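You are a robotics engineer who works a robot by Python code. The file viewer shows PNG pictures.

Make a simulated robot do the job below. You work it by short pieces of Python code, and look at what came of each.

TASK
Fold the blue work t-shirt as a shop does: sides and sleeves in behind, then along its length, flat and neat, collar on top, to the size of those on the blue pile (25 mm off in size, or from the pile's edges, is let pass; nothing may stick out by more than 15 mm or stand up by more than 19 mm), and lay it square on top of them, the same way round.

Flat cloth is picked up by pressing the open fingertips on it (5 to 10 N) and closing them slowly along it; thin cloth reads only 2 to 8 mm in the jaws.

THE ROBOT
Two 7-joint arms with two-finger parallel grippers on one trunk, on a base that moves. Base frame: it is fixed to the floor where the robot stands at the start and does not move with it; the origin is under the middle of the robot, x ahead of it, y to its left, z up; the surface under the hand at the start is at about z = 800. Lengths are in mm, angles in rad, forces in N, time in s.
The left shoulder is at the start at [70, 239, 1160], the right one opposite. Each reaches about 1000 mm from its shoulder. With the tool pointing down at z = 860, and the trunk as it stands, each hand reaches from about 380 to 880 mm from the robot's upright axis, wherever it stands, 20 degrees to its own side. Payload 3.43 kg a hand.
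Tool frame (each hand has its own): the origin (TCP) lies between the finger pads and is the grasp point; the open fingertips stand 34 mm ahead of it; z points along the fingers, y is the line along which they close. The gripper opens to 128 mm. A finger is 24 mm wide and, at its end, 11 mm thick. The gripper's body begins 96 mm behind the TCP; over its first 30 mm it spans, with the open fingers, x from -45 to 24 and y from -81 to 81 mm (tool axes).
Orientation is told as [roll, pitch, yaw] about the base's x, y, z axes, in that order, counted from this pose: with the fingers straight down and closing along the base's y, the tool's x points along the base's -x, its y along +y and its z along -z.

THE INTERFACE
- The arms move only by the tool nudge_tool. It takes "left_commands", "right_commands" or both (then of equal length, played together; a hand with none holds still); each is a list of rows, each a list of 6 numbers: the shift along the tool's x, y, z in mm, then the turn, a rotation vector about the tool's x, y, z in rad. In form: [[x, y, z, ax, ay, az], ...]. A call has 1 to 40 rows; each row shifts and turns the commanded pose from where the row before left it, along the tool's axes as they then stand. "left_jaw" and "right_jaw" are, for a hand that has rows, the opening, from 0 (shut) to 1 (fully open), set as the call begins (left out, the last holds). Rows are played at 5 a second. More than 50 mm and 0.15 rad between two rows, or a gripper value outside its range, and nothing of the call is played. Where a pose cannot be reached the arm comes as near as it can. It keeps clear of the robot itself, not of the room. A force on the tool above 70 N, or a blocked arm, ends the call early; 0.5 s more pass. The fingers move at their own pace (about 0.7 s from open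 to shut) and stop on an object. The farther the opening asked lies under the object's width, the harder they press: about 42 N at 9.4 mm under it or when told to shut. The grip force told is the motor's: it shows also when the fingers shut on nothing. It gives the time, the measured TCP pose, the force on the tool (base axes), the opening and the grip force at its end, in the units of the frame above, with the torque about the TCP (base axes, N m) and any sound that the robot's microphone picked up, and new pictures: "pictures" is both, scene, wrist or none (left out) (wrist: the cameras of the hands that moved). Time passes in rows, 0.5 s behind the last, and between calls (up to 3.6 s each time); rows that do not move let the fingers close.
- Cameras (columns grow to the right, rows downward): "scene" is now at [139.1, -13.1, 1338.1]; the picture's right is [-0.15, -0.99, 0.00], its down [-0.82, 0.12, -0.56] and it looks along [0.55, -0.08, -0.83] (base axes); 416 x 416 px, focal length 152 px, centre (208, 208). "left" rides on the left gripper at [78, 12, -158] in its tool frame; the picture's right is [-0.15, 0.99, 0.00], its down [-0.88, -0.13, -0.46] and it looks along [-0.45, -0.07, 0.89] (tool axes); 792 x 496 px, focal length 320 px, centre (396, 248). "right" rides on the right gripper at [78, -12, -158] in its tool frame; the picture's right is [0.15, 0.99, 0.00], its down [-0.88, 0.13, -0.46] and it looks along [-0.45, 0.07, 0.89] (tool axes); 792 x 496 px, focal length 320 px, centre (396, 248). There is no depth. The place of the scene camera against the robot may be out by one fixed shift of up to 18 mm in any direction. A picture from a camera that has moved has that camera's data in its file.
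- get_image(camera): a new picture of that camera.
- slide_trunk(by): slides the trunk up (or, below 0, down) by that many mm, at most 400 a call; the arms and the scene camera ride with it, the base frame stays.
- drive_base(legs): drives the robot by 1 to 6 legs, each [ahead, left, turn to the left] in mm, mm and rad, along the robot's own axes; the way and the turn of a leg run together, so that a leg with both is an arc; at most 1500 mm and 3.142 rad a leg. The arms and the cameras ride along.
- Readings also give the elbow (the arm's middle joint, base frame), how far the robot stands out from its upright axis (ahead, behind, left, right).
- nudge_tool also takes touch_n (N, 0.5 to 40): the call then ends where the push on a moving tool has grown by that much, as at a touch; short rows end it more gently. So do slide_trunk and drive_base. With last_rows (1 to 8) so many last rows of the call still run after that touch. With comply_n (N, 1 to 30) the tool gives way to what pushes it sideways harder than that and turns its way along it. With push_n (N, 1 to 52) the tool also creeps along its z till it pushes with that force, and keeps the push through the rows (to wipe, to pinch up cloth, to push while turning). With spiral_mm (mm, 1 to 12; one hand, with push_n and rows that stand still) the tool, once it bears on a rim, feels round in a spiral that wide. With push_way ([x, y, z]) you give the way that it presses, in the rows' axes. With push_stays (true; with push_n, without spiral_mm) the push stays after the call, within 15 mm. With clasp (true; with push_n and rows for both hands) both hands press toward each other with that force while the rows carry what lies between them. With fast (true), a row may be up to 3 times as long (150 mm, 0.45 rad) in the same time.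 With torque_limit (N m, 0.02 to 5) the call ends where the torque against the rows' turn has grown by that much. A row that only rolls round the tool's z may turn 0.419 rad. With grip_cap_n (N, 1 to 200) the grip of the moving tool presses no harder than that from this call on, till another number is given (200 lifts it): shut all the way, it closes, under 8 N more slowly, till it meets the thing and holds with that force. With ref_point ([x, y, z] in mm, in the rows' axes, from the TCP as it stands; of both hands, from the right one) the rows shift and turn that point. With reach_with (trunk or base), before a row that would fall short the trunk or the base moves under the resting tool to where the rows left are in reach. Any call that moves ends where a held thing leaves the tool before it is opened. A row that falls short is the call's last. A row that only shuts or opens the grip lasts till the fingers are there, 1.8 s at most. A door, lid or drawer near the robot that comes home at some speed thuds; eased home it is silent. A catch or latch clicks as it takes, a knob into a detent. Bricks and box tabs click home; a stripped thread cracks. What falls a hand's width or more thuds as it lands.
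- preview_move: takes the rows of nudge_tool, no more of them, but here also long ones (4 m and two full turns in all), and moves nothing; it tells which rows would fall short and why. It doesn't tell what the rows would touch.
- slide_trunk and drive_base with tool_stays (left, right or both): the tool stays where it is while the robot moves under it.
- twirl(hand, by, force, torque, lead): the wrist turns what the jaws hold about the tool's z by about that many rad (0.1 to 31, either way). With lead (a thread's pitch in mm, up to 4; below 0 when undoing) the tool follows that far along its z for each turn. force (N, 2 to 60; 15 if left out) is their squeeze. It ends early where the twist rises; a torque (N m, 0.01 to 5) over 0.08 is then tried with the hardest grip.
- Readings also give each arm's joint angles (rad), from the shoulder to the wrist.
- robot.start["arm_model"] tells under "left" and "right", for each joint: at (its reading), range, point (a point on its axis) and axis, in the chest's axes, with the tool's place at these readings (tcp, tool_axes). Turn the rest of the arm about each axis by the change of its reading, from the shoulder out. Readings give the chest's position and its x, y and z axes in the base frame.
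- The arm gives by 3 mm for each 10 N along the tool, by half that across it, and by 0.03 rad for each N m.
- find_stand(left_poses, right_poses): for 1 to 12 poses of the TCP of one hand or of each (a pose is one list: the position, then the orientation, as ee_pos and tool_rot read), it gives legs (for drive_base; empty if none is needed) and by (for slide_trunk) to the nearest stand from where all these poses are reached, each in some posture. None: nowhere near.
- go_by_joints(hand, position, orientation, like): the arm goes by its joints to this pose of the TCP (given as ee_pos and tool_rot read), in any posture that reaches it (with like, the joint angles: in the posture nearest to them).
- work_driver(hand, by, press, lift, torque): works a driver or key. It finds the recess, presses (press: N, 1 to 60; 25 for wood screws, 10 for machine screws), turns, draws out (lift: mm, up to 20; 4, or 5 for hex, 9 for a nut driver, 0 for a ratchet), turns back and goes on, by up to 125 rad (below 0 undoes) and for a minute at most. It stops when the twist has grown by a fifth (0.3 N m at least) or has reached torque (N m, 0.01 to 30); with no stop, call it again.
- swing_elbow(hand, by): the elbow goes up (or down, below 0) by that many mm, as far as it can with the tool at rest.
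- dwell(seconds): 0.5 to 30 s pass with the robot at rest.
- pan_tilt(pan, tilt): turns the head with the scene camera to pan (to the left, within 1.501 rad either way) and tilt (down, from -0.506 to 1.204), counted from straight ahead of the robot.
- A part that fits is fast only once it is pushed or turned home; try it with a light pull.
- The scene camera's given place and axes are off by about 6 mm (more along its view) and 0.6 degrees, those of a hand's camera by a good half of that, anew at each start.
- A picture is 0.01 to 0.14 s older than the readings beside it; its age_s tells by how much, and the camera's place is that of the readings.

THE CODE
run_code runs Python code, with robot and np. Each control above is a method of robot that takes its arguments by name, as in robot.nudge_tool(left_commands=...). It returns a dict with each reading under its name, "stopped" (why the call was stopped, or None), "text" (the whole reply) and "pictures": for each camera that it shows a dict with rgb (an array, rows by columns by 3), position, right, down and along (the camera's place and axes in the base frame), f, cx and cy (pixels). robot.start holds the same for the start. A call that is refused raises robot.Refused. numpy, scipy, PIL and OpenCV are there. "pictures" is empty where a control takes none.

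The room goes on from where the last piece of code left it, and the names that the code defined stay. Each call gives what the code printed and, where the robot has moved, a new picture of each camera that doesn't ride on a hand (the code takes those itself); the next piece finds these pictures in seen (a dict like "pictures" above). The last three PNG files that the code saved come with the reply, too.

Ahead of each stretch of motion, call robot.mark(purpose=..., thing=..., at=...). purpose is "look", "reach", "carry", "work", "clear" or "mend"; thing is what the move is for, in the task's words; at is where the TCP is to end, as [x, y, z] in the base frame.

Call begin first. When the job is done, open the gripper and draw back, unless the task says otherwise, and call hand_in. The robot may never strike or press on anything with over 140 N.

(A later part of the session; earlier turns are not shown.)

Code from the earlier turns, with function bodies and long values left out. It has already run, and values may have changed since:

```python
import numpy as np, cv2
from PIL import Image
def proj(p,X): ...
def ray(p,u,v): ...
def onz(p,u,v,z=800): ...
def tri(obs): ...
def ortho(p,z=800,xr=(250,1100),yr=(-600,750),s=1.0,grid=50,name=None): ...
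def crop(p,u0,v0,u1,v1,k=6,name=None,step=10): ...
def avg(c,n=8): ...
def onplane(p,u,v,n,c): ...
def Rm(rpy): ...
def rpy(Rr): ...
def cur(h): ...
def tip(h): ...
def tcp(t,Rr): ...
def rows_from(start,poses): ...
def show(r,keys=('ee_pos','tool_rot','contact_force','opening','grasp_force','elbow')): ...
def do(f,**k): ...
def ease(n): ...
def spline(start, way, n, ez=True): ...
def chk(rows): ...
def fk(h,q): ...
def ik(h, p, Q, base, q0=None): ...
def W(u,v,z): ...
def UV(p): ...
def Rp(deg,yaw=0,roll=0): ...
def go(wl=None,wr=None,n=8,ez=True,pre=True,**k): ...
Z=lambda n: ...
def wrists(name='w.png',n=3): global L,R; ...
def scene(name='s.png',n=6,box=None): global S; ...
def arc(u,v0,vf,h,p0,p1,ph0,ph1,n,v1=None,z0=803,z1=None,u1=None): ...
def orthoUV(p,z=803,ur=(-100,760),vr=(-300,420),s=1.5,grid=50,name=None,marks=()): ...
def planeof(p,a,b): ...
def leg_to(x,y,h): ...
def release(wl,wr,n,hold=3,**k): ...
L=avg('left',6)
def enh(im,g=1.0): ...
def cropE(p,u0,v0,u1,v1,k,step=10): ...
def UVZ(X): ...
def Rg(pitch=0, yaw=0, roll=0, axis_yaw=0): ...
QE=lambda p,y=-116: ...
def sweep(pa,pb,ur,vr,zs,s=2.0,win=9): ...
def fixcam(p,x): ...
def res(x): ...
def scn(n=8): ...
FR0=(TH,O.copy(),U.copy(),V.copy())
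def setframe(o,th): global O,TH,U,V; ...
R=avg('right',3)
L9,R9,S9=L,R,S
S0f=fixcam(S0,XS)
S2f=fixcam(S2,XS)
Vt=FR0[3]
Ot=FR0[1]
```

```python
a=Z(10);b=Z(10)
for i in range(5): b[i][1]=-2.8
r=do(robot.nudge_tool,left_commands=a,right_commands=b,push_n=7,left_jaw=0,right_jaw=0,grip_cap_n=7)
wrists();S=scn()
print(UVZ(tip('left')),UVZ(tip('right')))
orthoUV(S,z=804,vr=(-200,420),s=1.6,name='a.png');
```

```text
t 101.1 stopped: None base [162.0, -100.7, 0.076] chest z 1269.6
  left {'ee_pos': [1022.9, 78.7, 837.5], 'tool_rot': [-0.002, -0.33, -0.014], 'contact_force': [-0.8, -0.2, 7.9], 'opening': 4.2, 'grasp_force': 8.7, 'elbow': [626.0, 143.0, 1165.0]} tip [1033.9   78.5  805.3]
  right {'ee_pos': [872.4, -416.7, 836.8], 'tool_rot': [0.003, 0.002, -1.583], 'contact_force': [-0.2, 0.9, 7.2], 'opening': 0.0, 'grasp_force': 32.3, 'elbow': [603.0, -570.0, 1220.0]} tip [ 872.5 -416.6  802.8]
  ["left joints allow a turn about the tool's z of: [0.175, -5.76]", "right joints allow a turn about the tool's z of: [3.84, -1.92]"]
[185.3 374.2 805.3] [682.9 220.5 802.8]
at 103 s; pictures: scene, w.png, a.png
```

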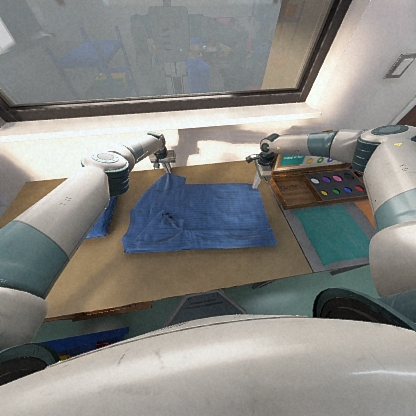

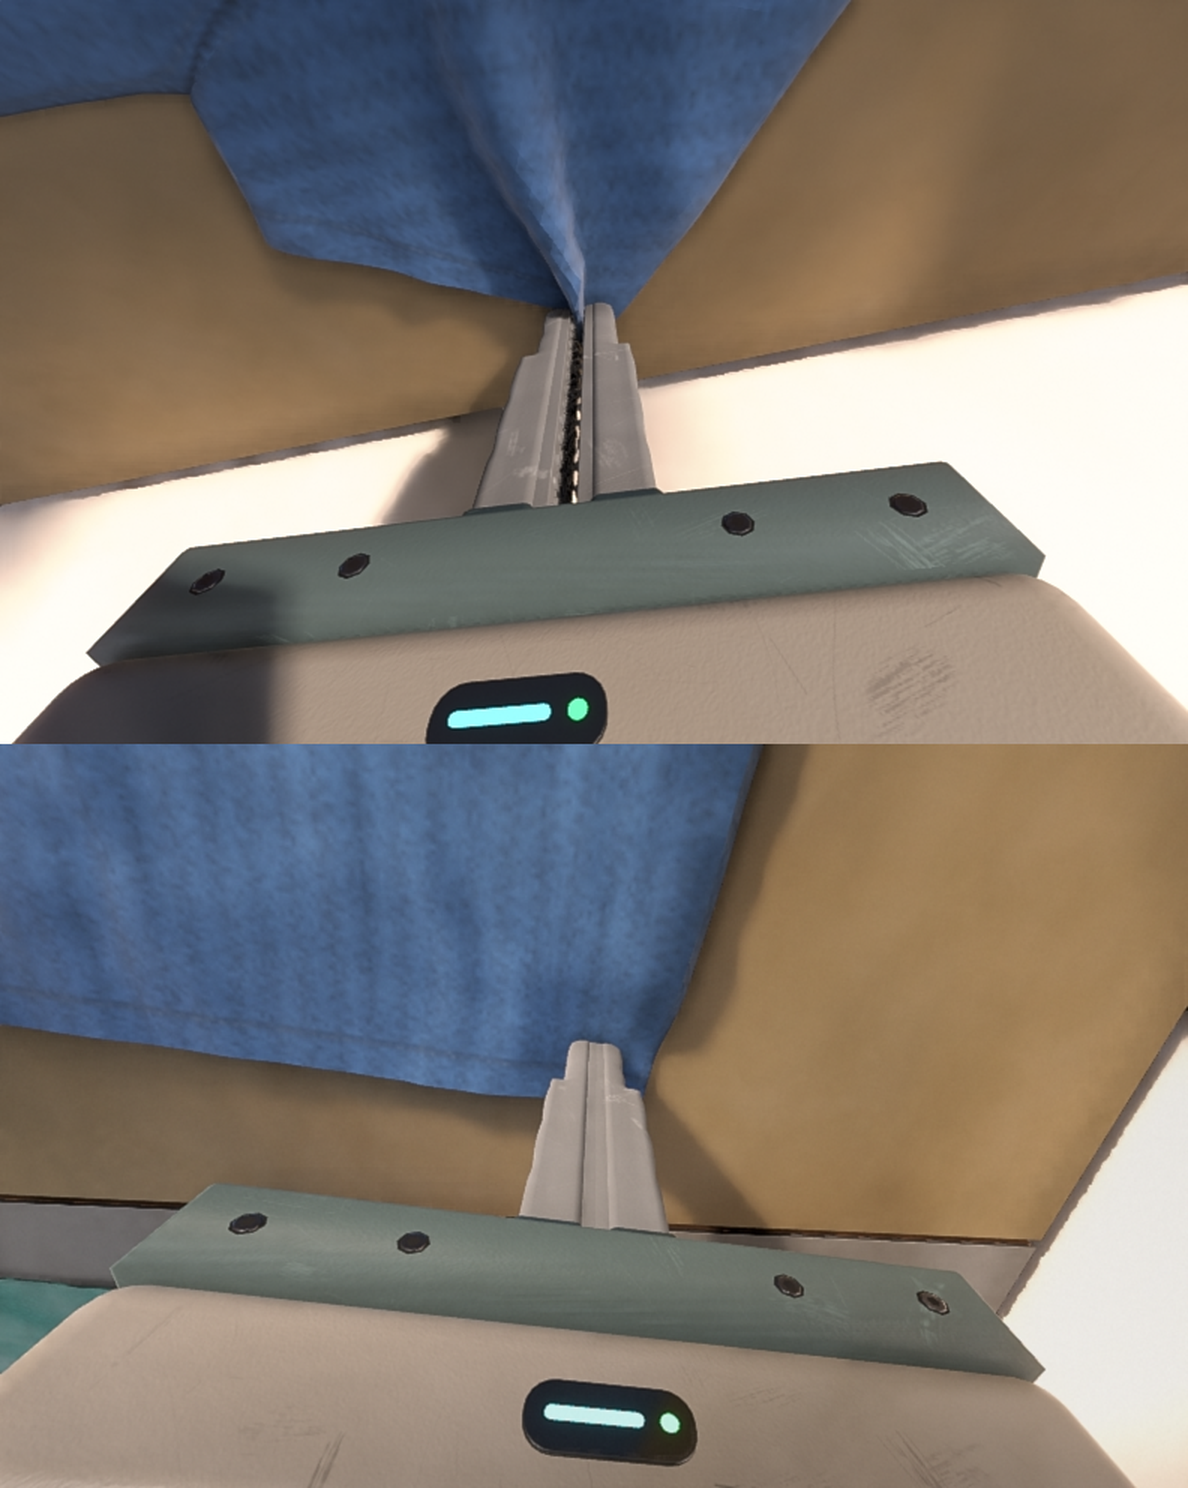

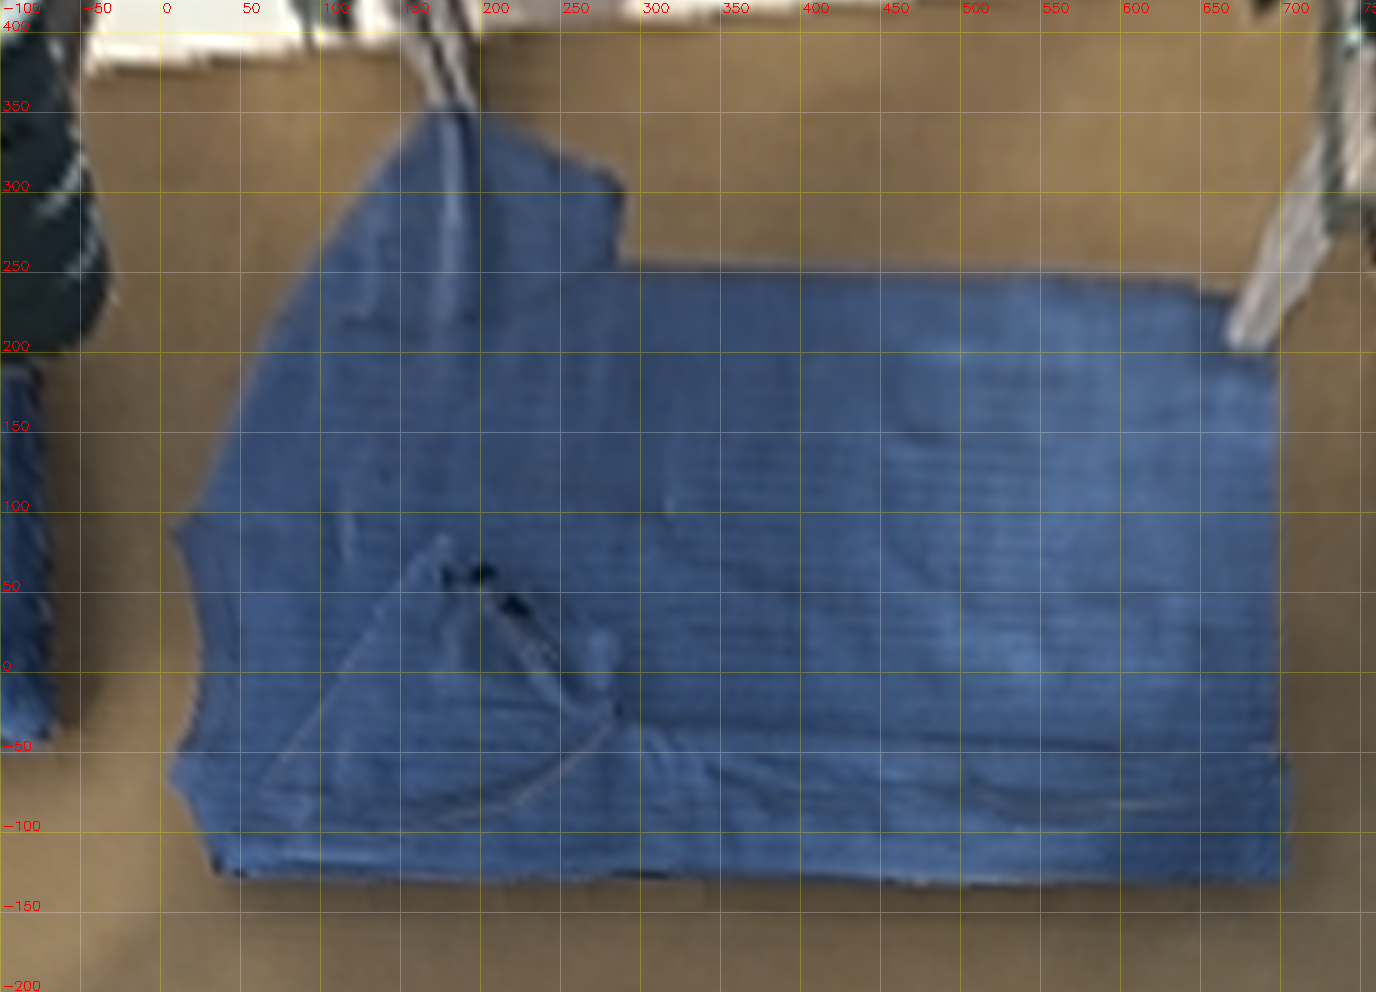

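```python
robot.mark(purpose="mend",thing="far hem corner of the blue work t-shirt",at=list(W(682,215,836)))
r=go(None,[(W(683,220,822),QE(0,-90))],n=3)
r=go(None,[(W(682,216,822),QE(0,-90))],n=3,right_jaw=0.39)
R=avg('right',5)
orthoUV(R,z=803,ur=(540,740),vr=(120,320),s=5,grid=20,name='a.png');
```

```text
{'right_commands': (np.float64(8.1), np.float64(0.002))}
t 103.7 stopped: None base [162.0, -100.7, 0.076] chest z 1269.5
  left {'ee_pos': [1023.1, 78.6, 837.5], 'tool_rot': [0.0, -0.33, -0.016], 'contact_force': [-2.1, 0.9, 8.7], 'opening': 4.2, 'grasp_force': 9.0, 'elbow': [626.0, 143.0, 1165.0]} tip [1034.1   78.4  805.3]
  right {'ee_pos': [871.6, -416.5, 852.4], 'tool_rot': [0.003, 0.002, -1.585], 'contact_force': [0.1, -0.1, 0.3], 'opening': 0.0, 'grasp_force': 32.0, 'elbow': [601.0, -575.0, 1229.0]} tip [ 871.7 -416.4  818.4]
  ["right joints allow a turn about the tool's z of: [3.84, -1.92]"]
{'right_commands': (np.float64(2.2), np.float64(0.002))}
t 104.7 stopped: None base [162.0, -100.7, 0.076] chest z 1269.5
  left {'ee_pos': [1023.1, 78.6, 837.5], 'tool_rot': [0.0, -0.328, -0.016], 'contact_force': [-1.8, 1.1, 8.7], 'opening': 4.2, 'grasp_force': 9.2, 'elbow': [626.0, 143.0, 1165.0]} tip [1034.1   78.4  805.3]
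  right {'ee_pos': [868.4, -416.0, 856.0], 'tool_rot': [-0.004, -0.005, -1.594], 'contact_force': [0.0, 0.1, 0.4], 'opening': 49.6, 'grasp_force': 0.1, 'elbow': [601.0, -575.0, 1232.0]} tip [ 868.3 -416.2  822. ]
  ["right joints allow a turn about the tool's z of: [3.84, -2.094]"]
at 105 s; pictures: scene, a.png
```

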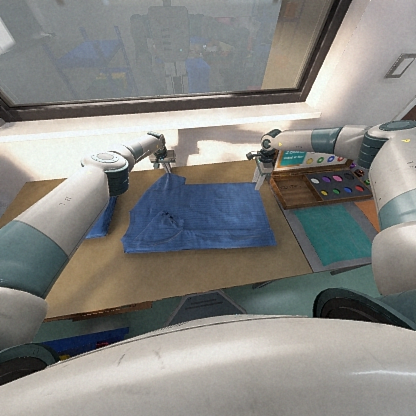

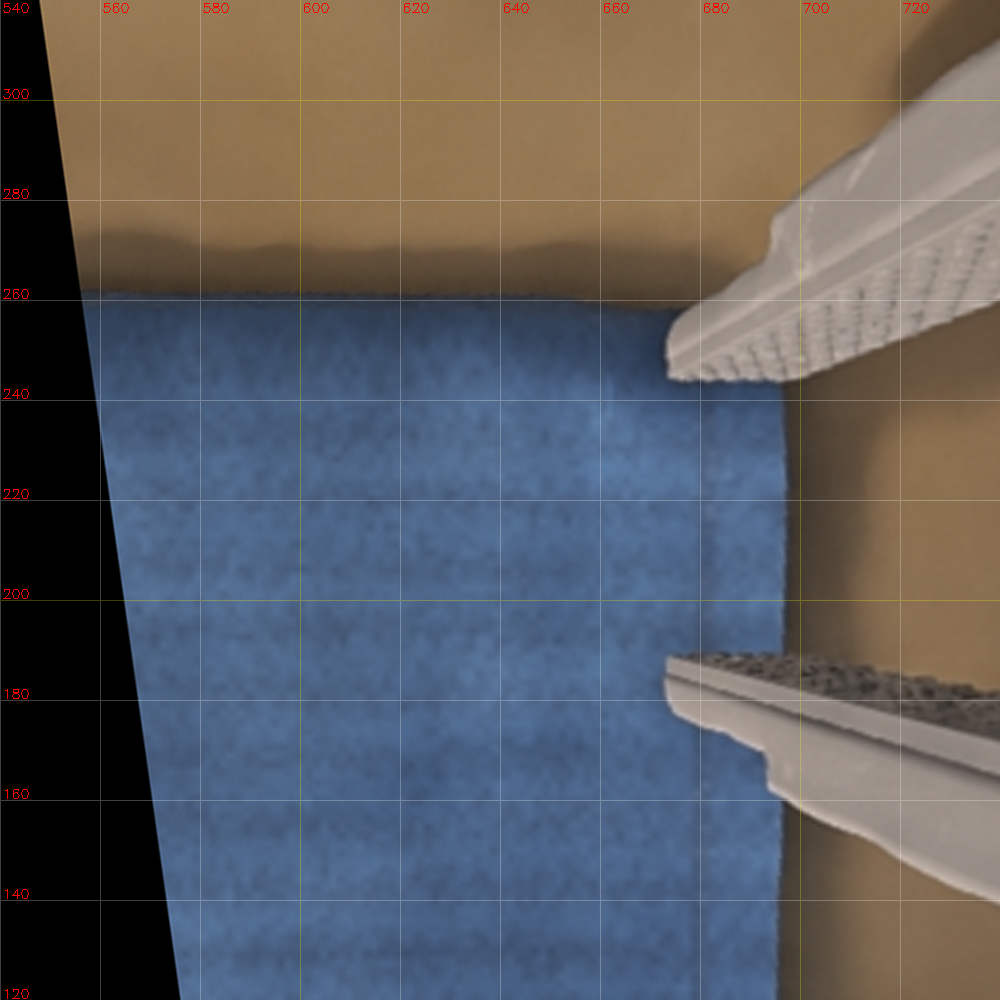

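```python
r=go(None,[(W(682,236,817),QE(2,-90)),(W(682,238,806),QE(2.5,-90))],n=4)
r=do(robot.nudge_tool,right_commands=Z(5),push_n=7)
Ra=avg('right',3);print(UVZ(tip('right')))
b=Z(9)
for i in range(5): b[i][1]=-4.0
r=do(robot.nudge_tool,right_commands=b,push_n=7,right_jaw=0,grip_cap_n=20)
Rb=avg('right',3);print(UVZ(tip('right')))
Image.fromarray(np.hstack([cropE(x,280,60,520,320,4) for x in(Ra,Rb)])).save('c.png')
```

```text
{'right_commands': (np.float64(10.1), np.float64(0.015))}
t 106.1 stopped: None base [162.0, -100.7, 0.076] chest z 1269.5
  left {'ee_pos': [1023.1, 78.6, 837.5], 'tool_rot': [0.0, -0.328, -0.016], 'contact_force': [-2.3, 1.0, 8.8], 'opening': 4.2, 'grasp_force': 8.5, 'elbow': [626.0, 143.0, 1165.0]} tip [1034.1   78.4  805.3]
  right {'ee_pos': [891.7, -416.4, 840.6], 'tool_rot': [-0.044, 0.003, -1.583], 'contact_force': [-0.2, -0.5, 1.1], 'opening': 49.6, 'grasp_force': 0.1, 'elbow': [617.0, -547.0, 1214.0]} tip [ 890.2 -416.3  806.6]
  ["right joints allow a turn about the tool's z of: [4.014, -1.92]"]
t 107.4 stopped: None base [162.0, -100.7, 0.076] chest z 1269.7
  left {'ee_pos': [1022.9, 78.6, 837.5], 'tool_rot': [0.0, -0.332, -0.016], 'contact_force': [0.1, 0.7, 7.1], 'opening': 4.2, 'grasp_force': 8.8, 'elbow': [626.0, 142.0, 1165.0]} tip [1034.    78.4  805.4]
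  right {'ee_pos': [891.2, -416.0, 835.6], 'tool_rot': [-0.042, 0.002, -1.583], 'contact_force': [-1.2, -1.7, 9.9], 'opening': 49.4, 'grasp_force': 0.1, 'elbow': [617.0, -546.0, 1211.0]} tip [ 889.8 -415.9  801.6]
  ["right joints allow a turn about the tool's z of: [4.014, -1.92]"]
[681.9 237.8 801.6]
t 109.8 stopped: None base [161.9, -100.7, 0.076] chest z 1269.6
  left {'ee_pos': [1022.9, 78.6, 837.5], 'tool_rot': [0.0, -0.332, -0.014], 'contact_force': [-0.6, 0.4, 7.6], 'opening': 4.2, 'grasp_force': 8.7, 'elbow': [626.0, 142.0, 1165.0]} tip [1034.    78.4  805.4]
  right {'ee_pos': [871.7, -415.5, 836.2], 'tool_rot': [-0.045, 0.003, -1.581], 'contact_force': [-1.5, -0.2, 7.9], 'opening': 5.3, 'grasp_force': 7.8, 'elbow': [608.0, -562.0, 1215.0]} tip [ 870.2 -415.4  802.2]
  ["right joints allow a turn about the tool's z of: [4.014, -1.92]"]
[681.7 218.2 802.2]
at 110 s; pictures: scene, c.png
```

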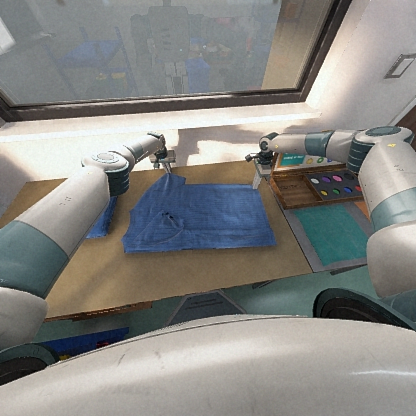

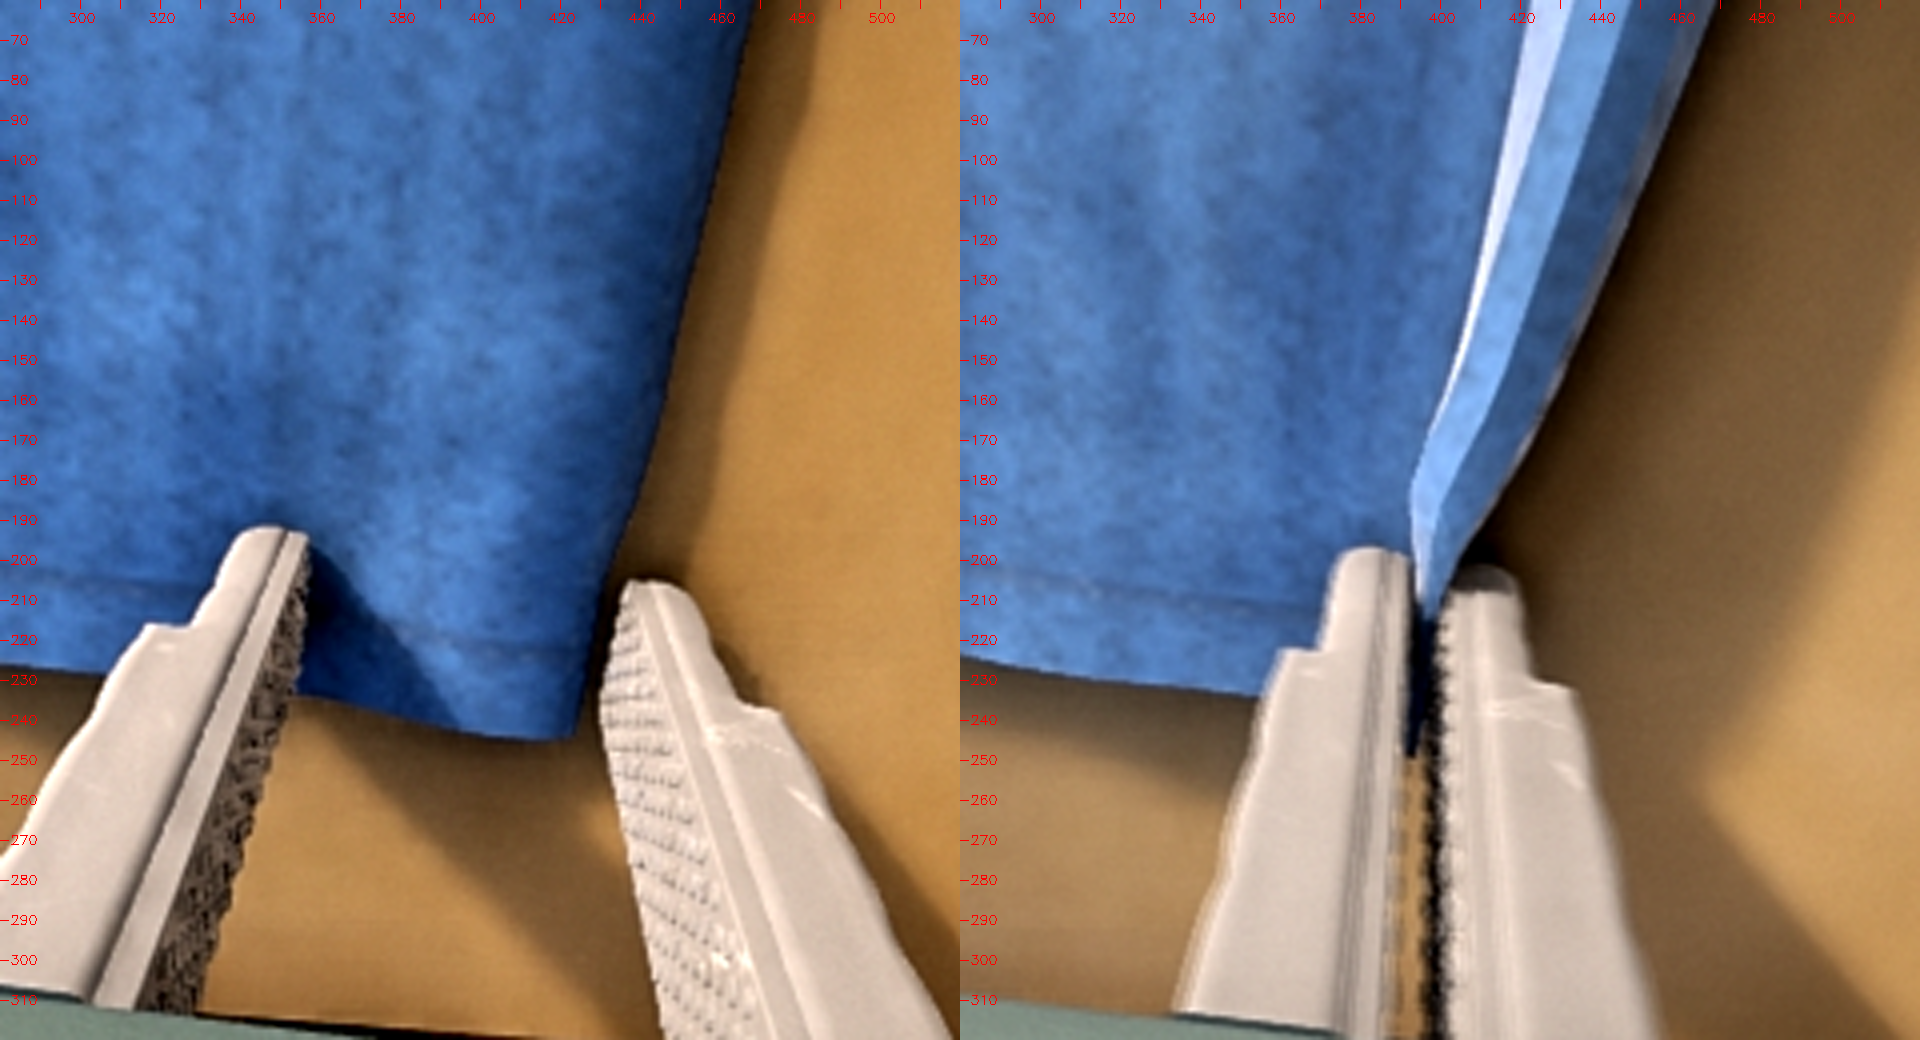

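```python
robot.mark(purpose="work",thing="far side and sleeve of the blue work t-shirt",at=list(W(180,-35,850)))
wl=[(W(185,366,816),Rg(-19)),(W(184,328,858),Rg(-21)),(W(183,255,922),Rg(-24)),(W(182,155,963),Rg(-28))]
wr=[(W(682,215,807),QE(2,-90)),(W(682,203,820),QE(-2,-90)),(W(682,180,843),QE(-7,-90)),(W(682,146,860),QE(-14,-90))]
r=go(wl,wr,n=16,grip_cap_n=30)
wrists();S=scn()
orthoUV(S,z=804,vr=(-200,420),s=1.6,name='a.png');
```

```text
{'left_commands': (np.float64(22.7), np.float64(0.013)), 'right_commands': (np.float64(8.6), np.float64(0.024))}
t 114.5 stopped: None base [162.0, -100.7, 0.076] chest z 1269.3
  left {'ee_pos': [796.5, 86.8, 988.6], 'tool_rot': [0.002, -0.485, -0.014], 'contact_force': [0.4, 0.8, -1.1], 'opening': 3.6, 'grasp_force': 23.3, 'elbow': [566.0, 368.0, 1351.0]} tip [812.4  86.6 958.5]
  right {'ee_pos': [789.7, -413.9, 889.0], 'tool_rot': [0.241, -0.002, -1.588], 'contact_force': [0.1, 0.7, 0.7], 'opening': 3.4, 'grasp_force': 25.2, 'elbow': [533.0, -655.0, 1251.0]} tip [ 797.8 -414.1  856. ]
  ["left joints allow a turn about the tool's z of: [1.571, -5.585]", "right joints allow a turn about the tool's z of: [3.491, -2.618]"]
at 115 s; pictures: scene, w.png, a.png
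```

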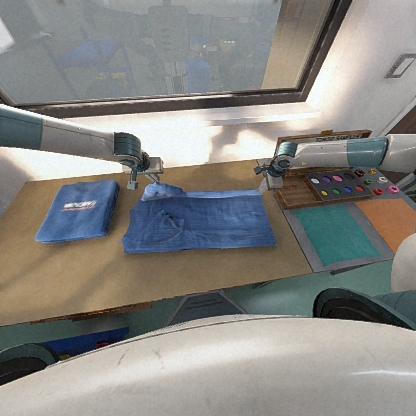

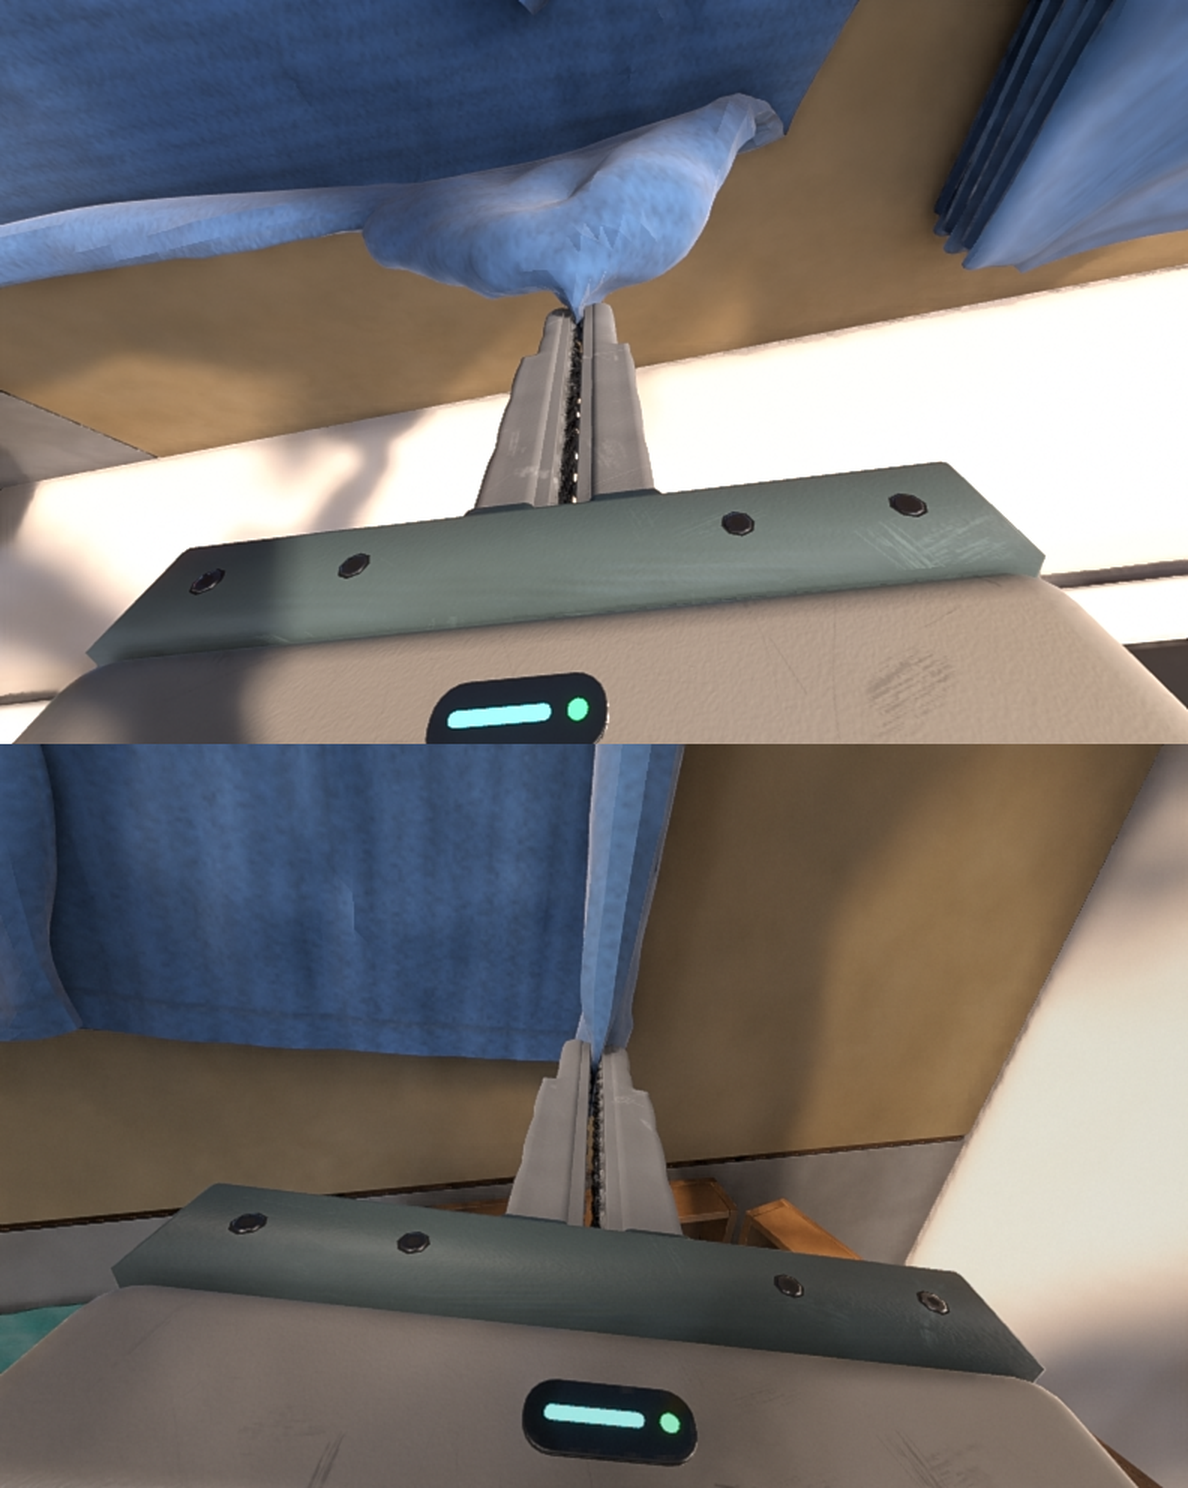

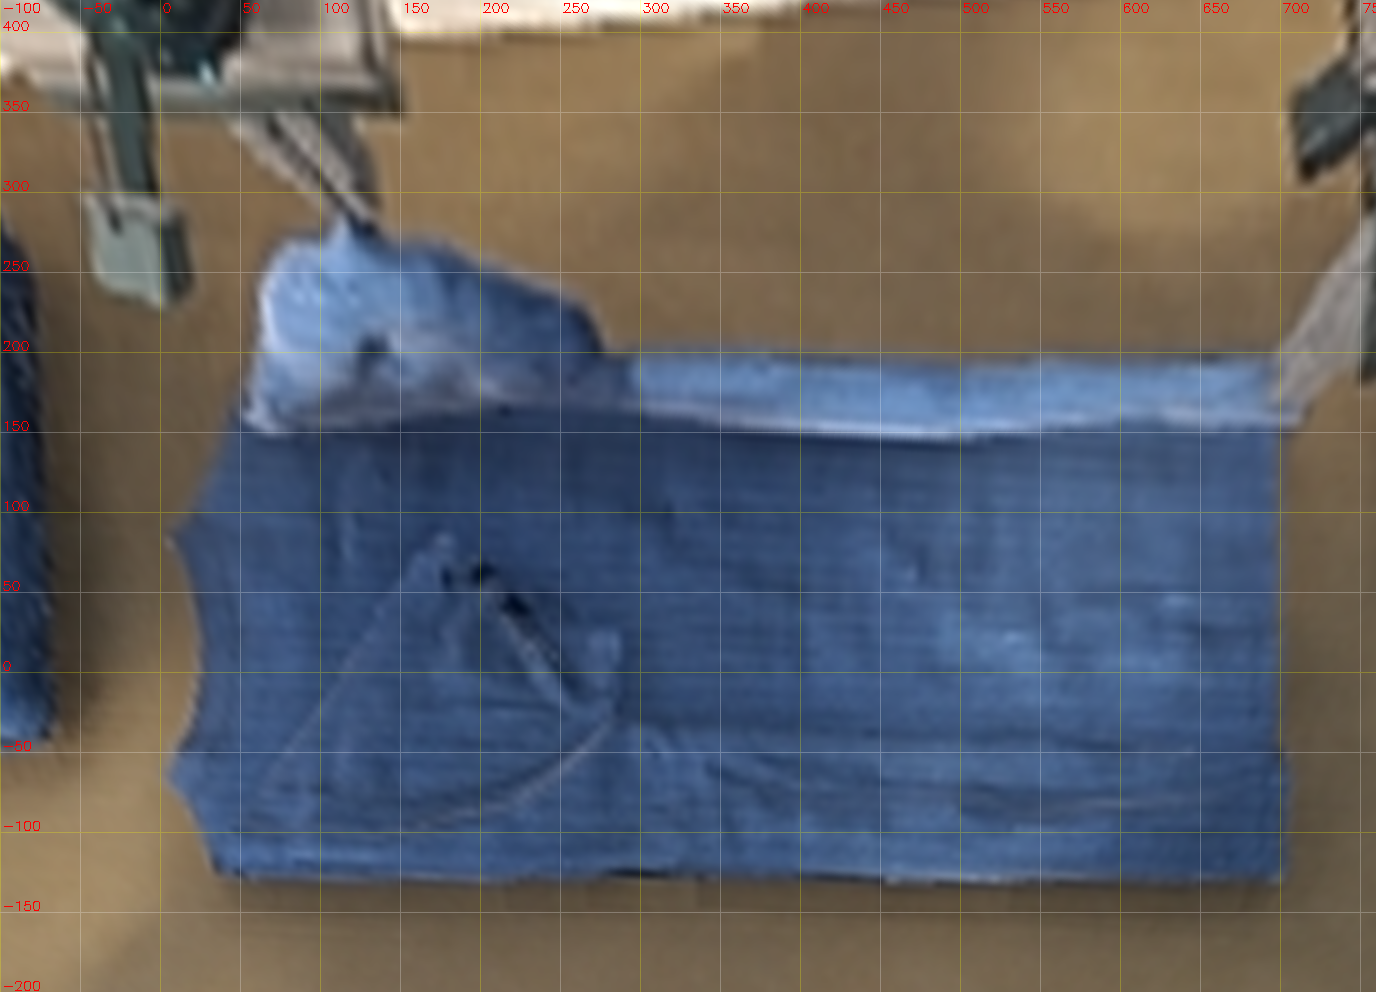

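```python
wl=[(W(181,95,945),Rg(-32)),(W(180,35,900),Rg(-35)),(W(179,0,855),Rg(-38))]
wr=[(W(682,122,855),QE(-22,-90)),(W(682,103,845),QE(-30,-90)),(W(682,92,830),QE(-37,-90))]
r=go(wl,wr,n=12)
wrists();S=scn()
Image.fromarray(np.vstack([orthoUV(L,z=806,vr=(-50,220),s=1.6),orthoUV(R,z=806,vr=(-160,220),s=1.6),orthoUV(S,z=806,vr=(-170,220),s=1.6)])).save('a.png')
```

```text
{'left_commands': (np.float64(21.8), np.float64(0.023)), 'right_commands': (np.float64(8.5), np.float64(0.044))}
t 117.8 stopped: None base [162.0, -100.7, 0.076] chest z 1270.8
  left {'ee_pos': [640.2, 91.4, 880.6], 'tool_rot': [-0.004, -0.665, -0.016], 'contact_force': [1.0, 1.4, -1.5], 'opening': 3.6, 'grasp_force': 23.3, 'elbow': [550.0, 397.0, 1207.0]} tip [661.2  90.9 853.8]
  right {'ee_pos': [723.4, -413.4, 857.2], 'tool_rot': [0.651, 0.0, -1.588], 'contact_force': [-0.3, 0.7, 0.6], 'opening': 3.4, 'grasp_force': 24.7, 'elbow': [475.0, -693.0, 1203.0]} tip [ 744.  -413.8  830.2]
  ["left joints allow a turn about the tool's z of: [2.269, -4.538]", "right joints allow a turn about the tool's z of: [4.189, -3.142]"]
at 118 s; pictures: scene, w.png, a.png
```

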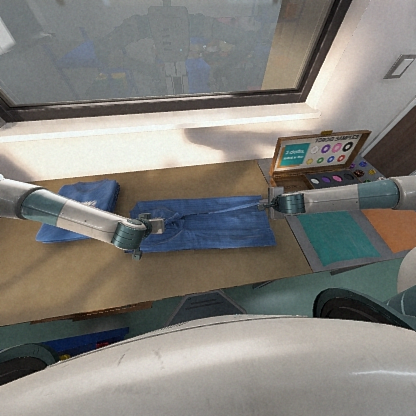

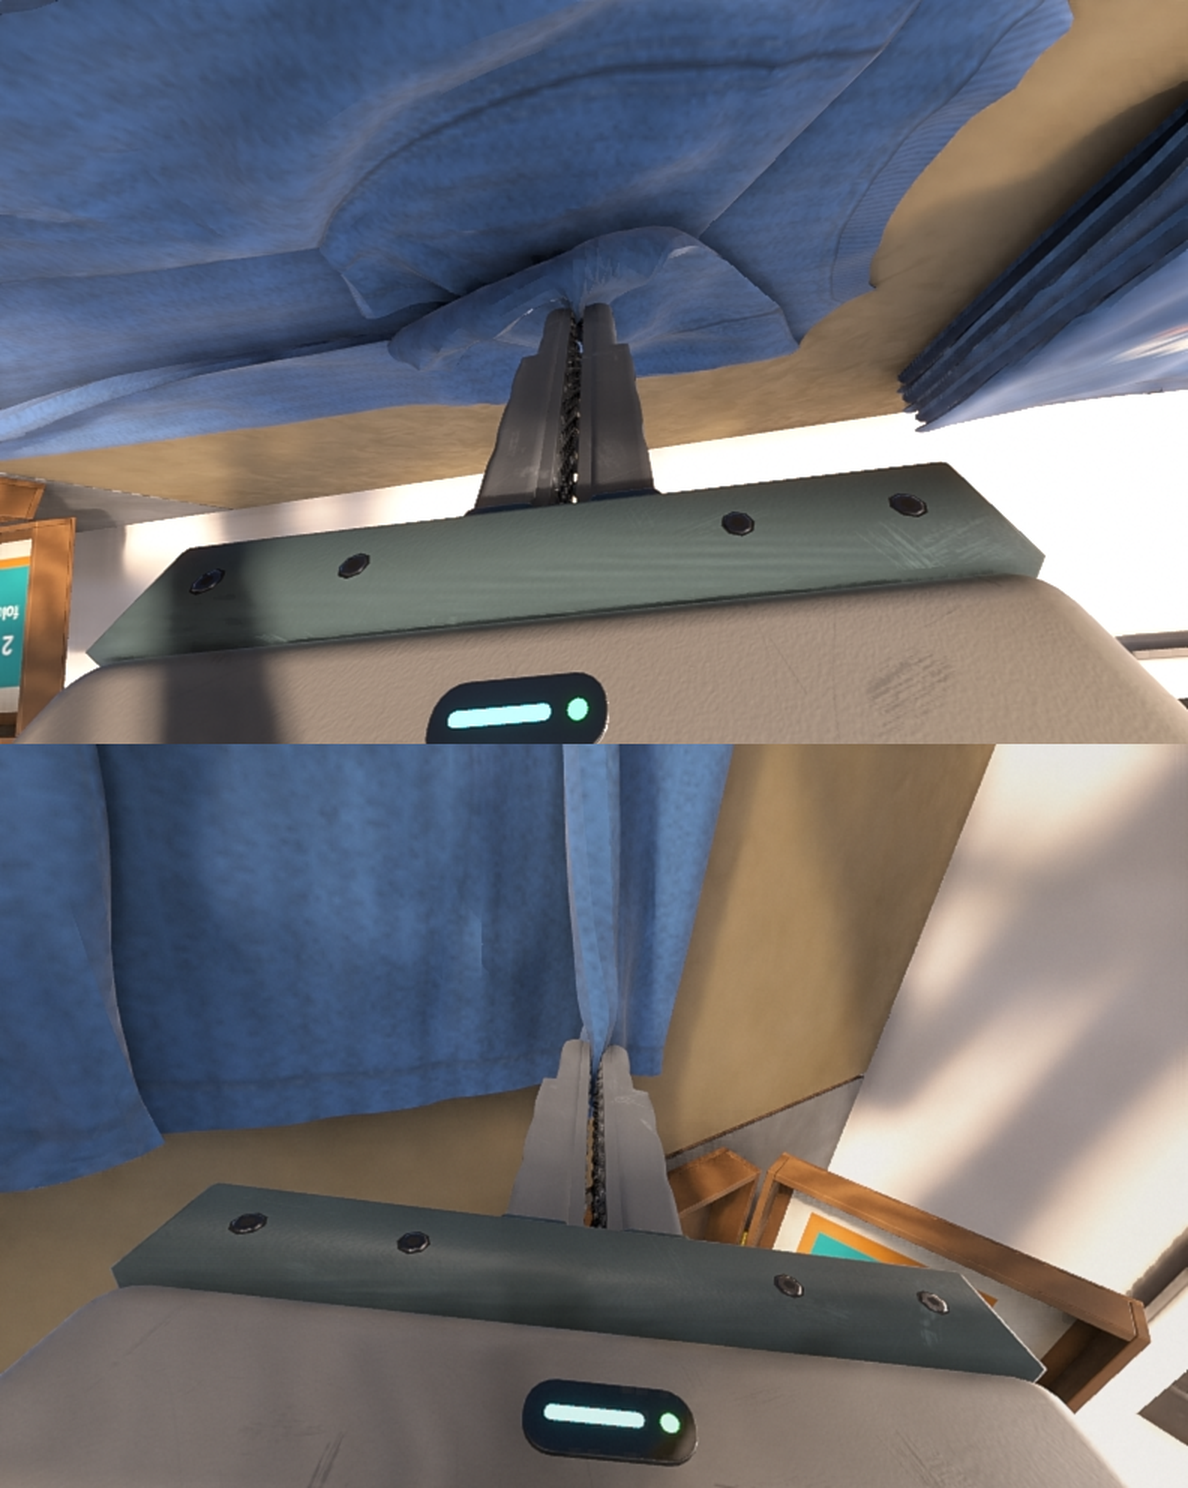

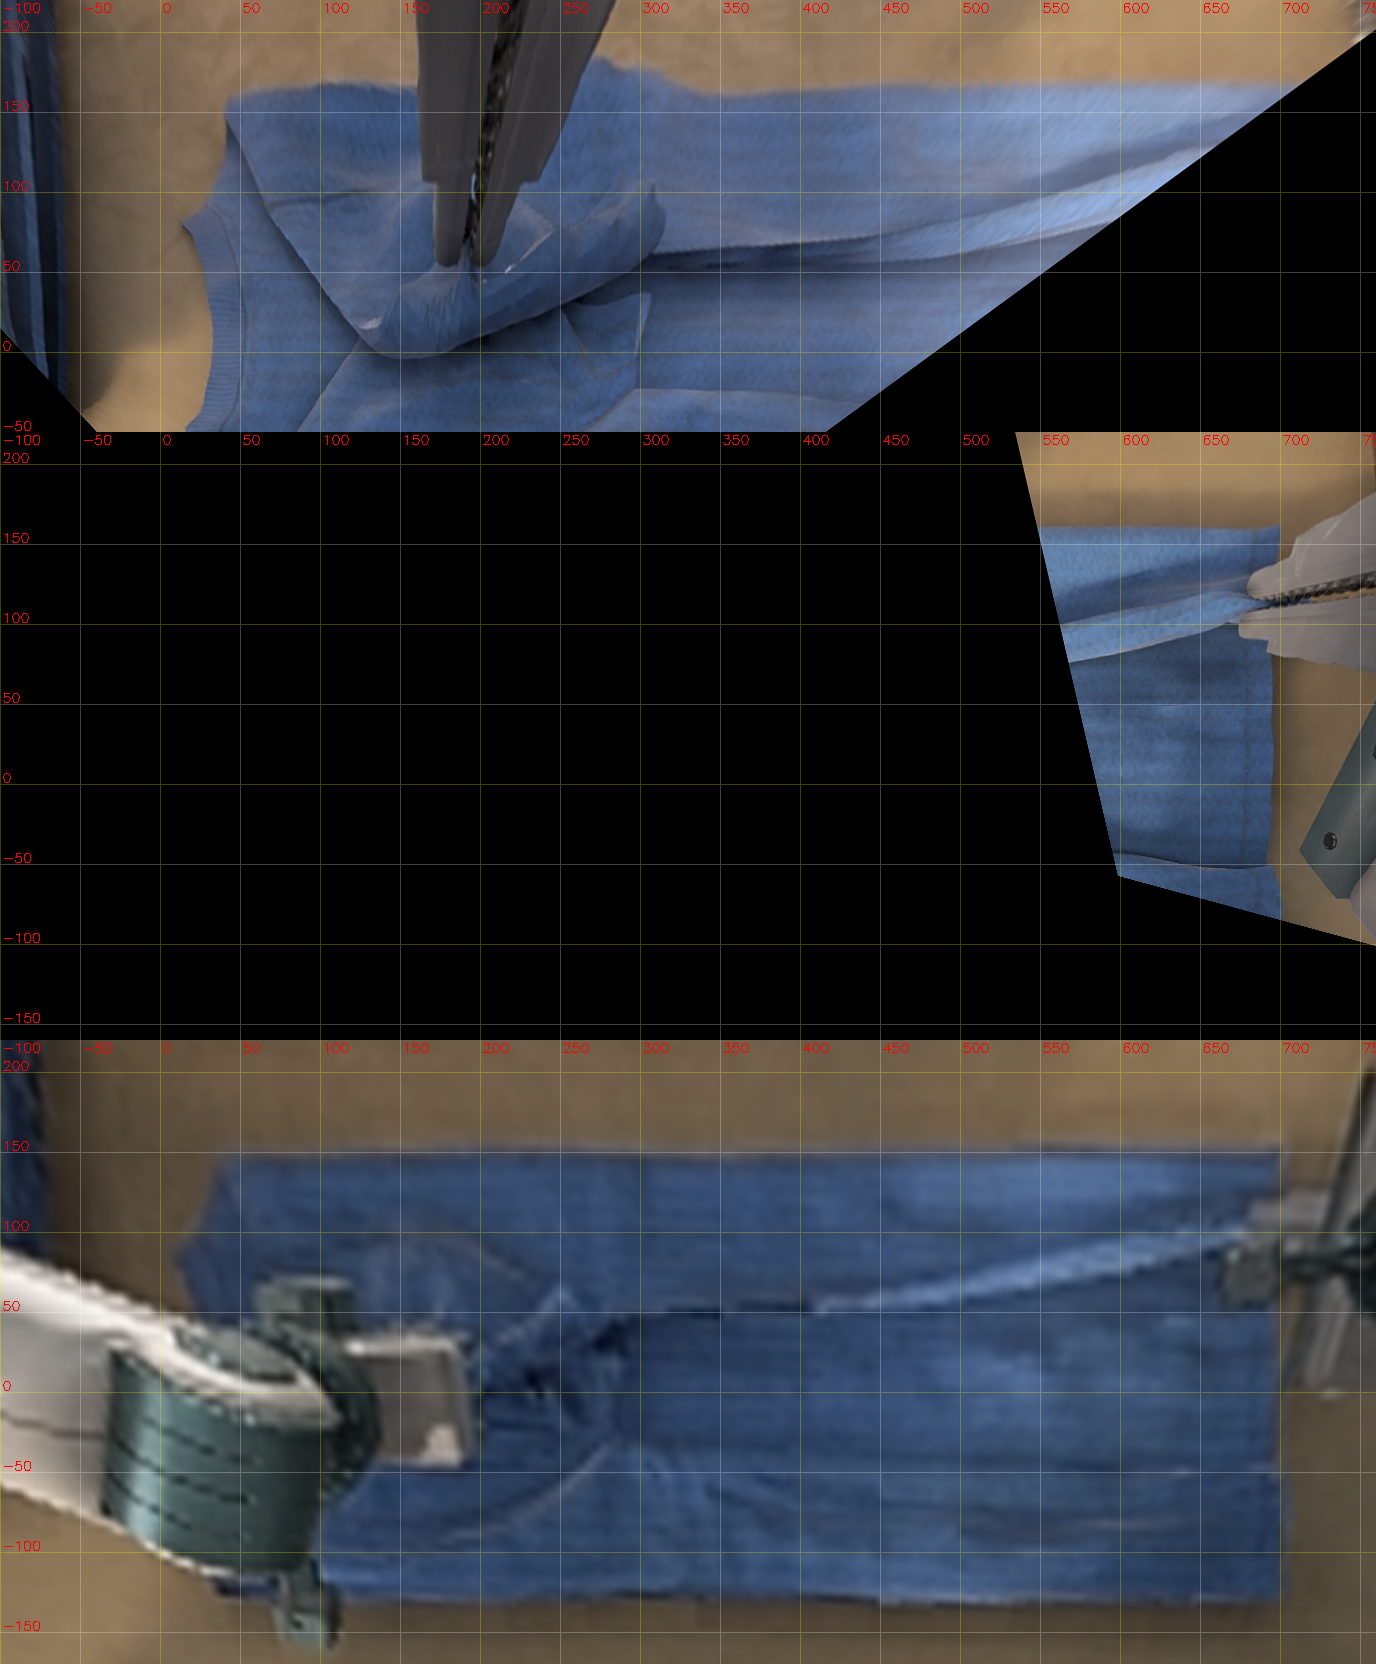

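```python
wl=[(W(179,-14,842),Rg(-38)),(W(179,-24,829),Rg(-38))]
wr=[(W(682,82,826),QE(-37,-90)),(W(682,73,822),QE(-37,-90))]
r=go(wl,wr,n=5)
wrists();S=scn()
Image.fromarray(np.vstack([orthoUV(L,z=810,vr=(-90,220),s=1.6),orthoUV(R,z=810,vr=(-100,220),s=1.6),orthoUV(S,z=808,vr=(-170,220),s=1.6)])).save('a.png')
```

```text
{'left_commands': (np.float64(9.0), np.float64(0.002)), 'right_commands': (np.float64(5.3), np.float64(0.002))}
NOT RUN: left hand would fall short: row 3, 4 (row 3: joint 5 at its end (1 is at the shoulder); short by 8.0 mm and 0.0 rad; another posture of the arm reaches the last pose; with reach_with the robot looks for a place from which the rows are in reach)
at 118 s; pictures: scene, w.png, a.png
```

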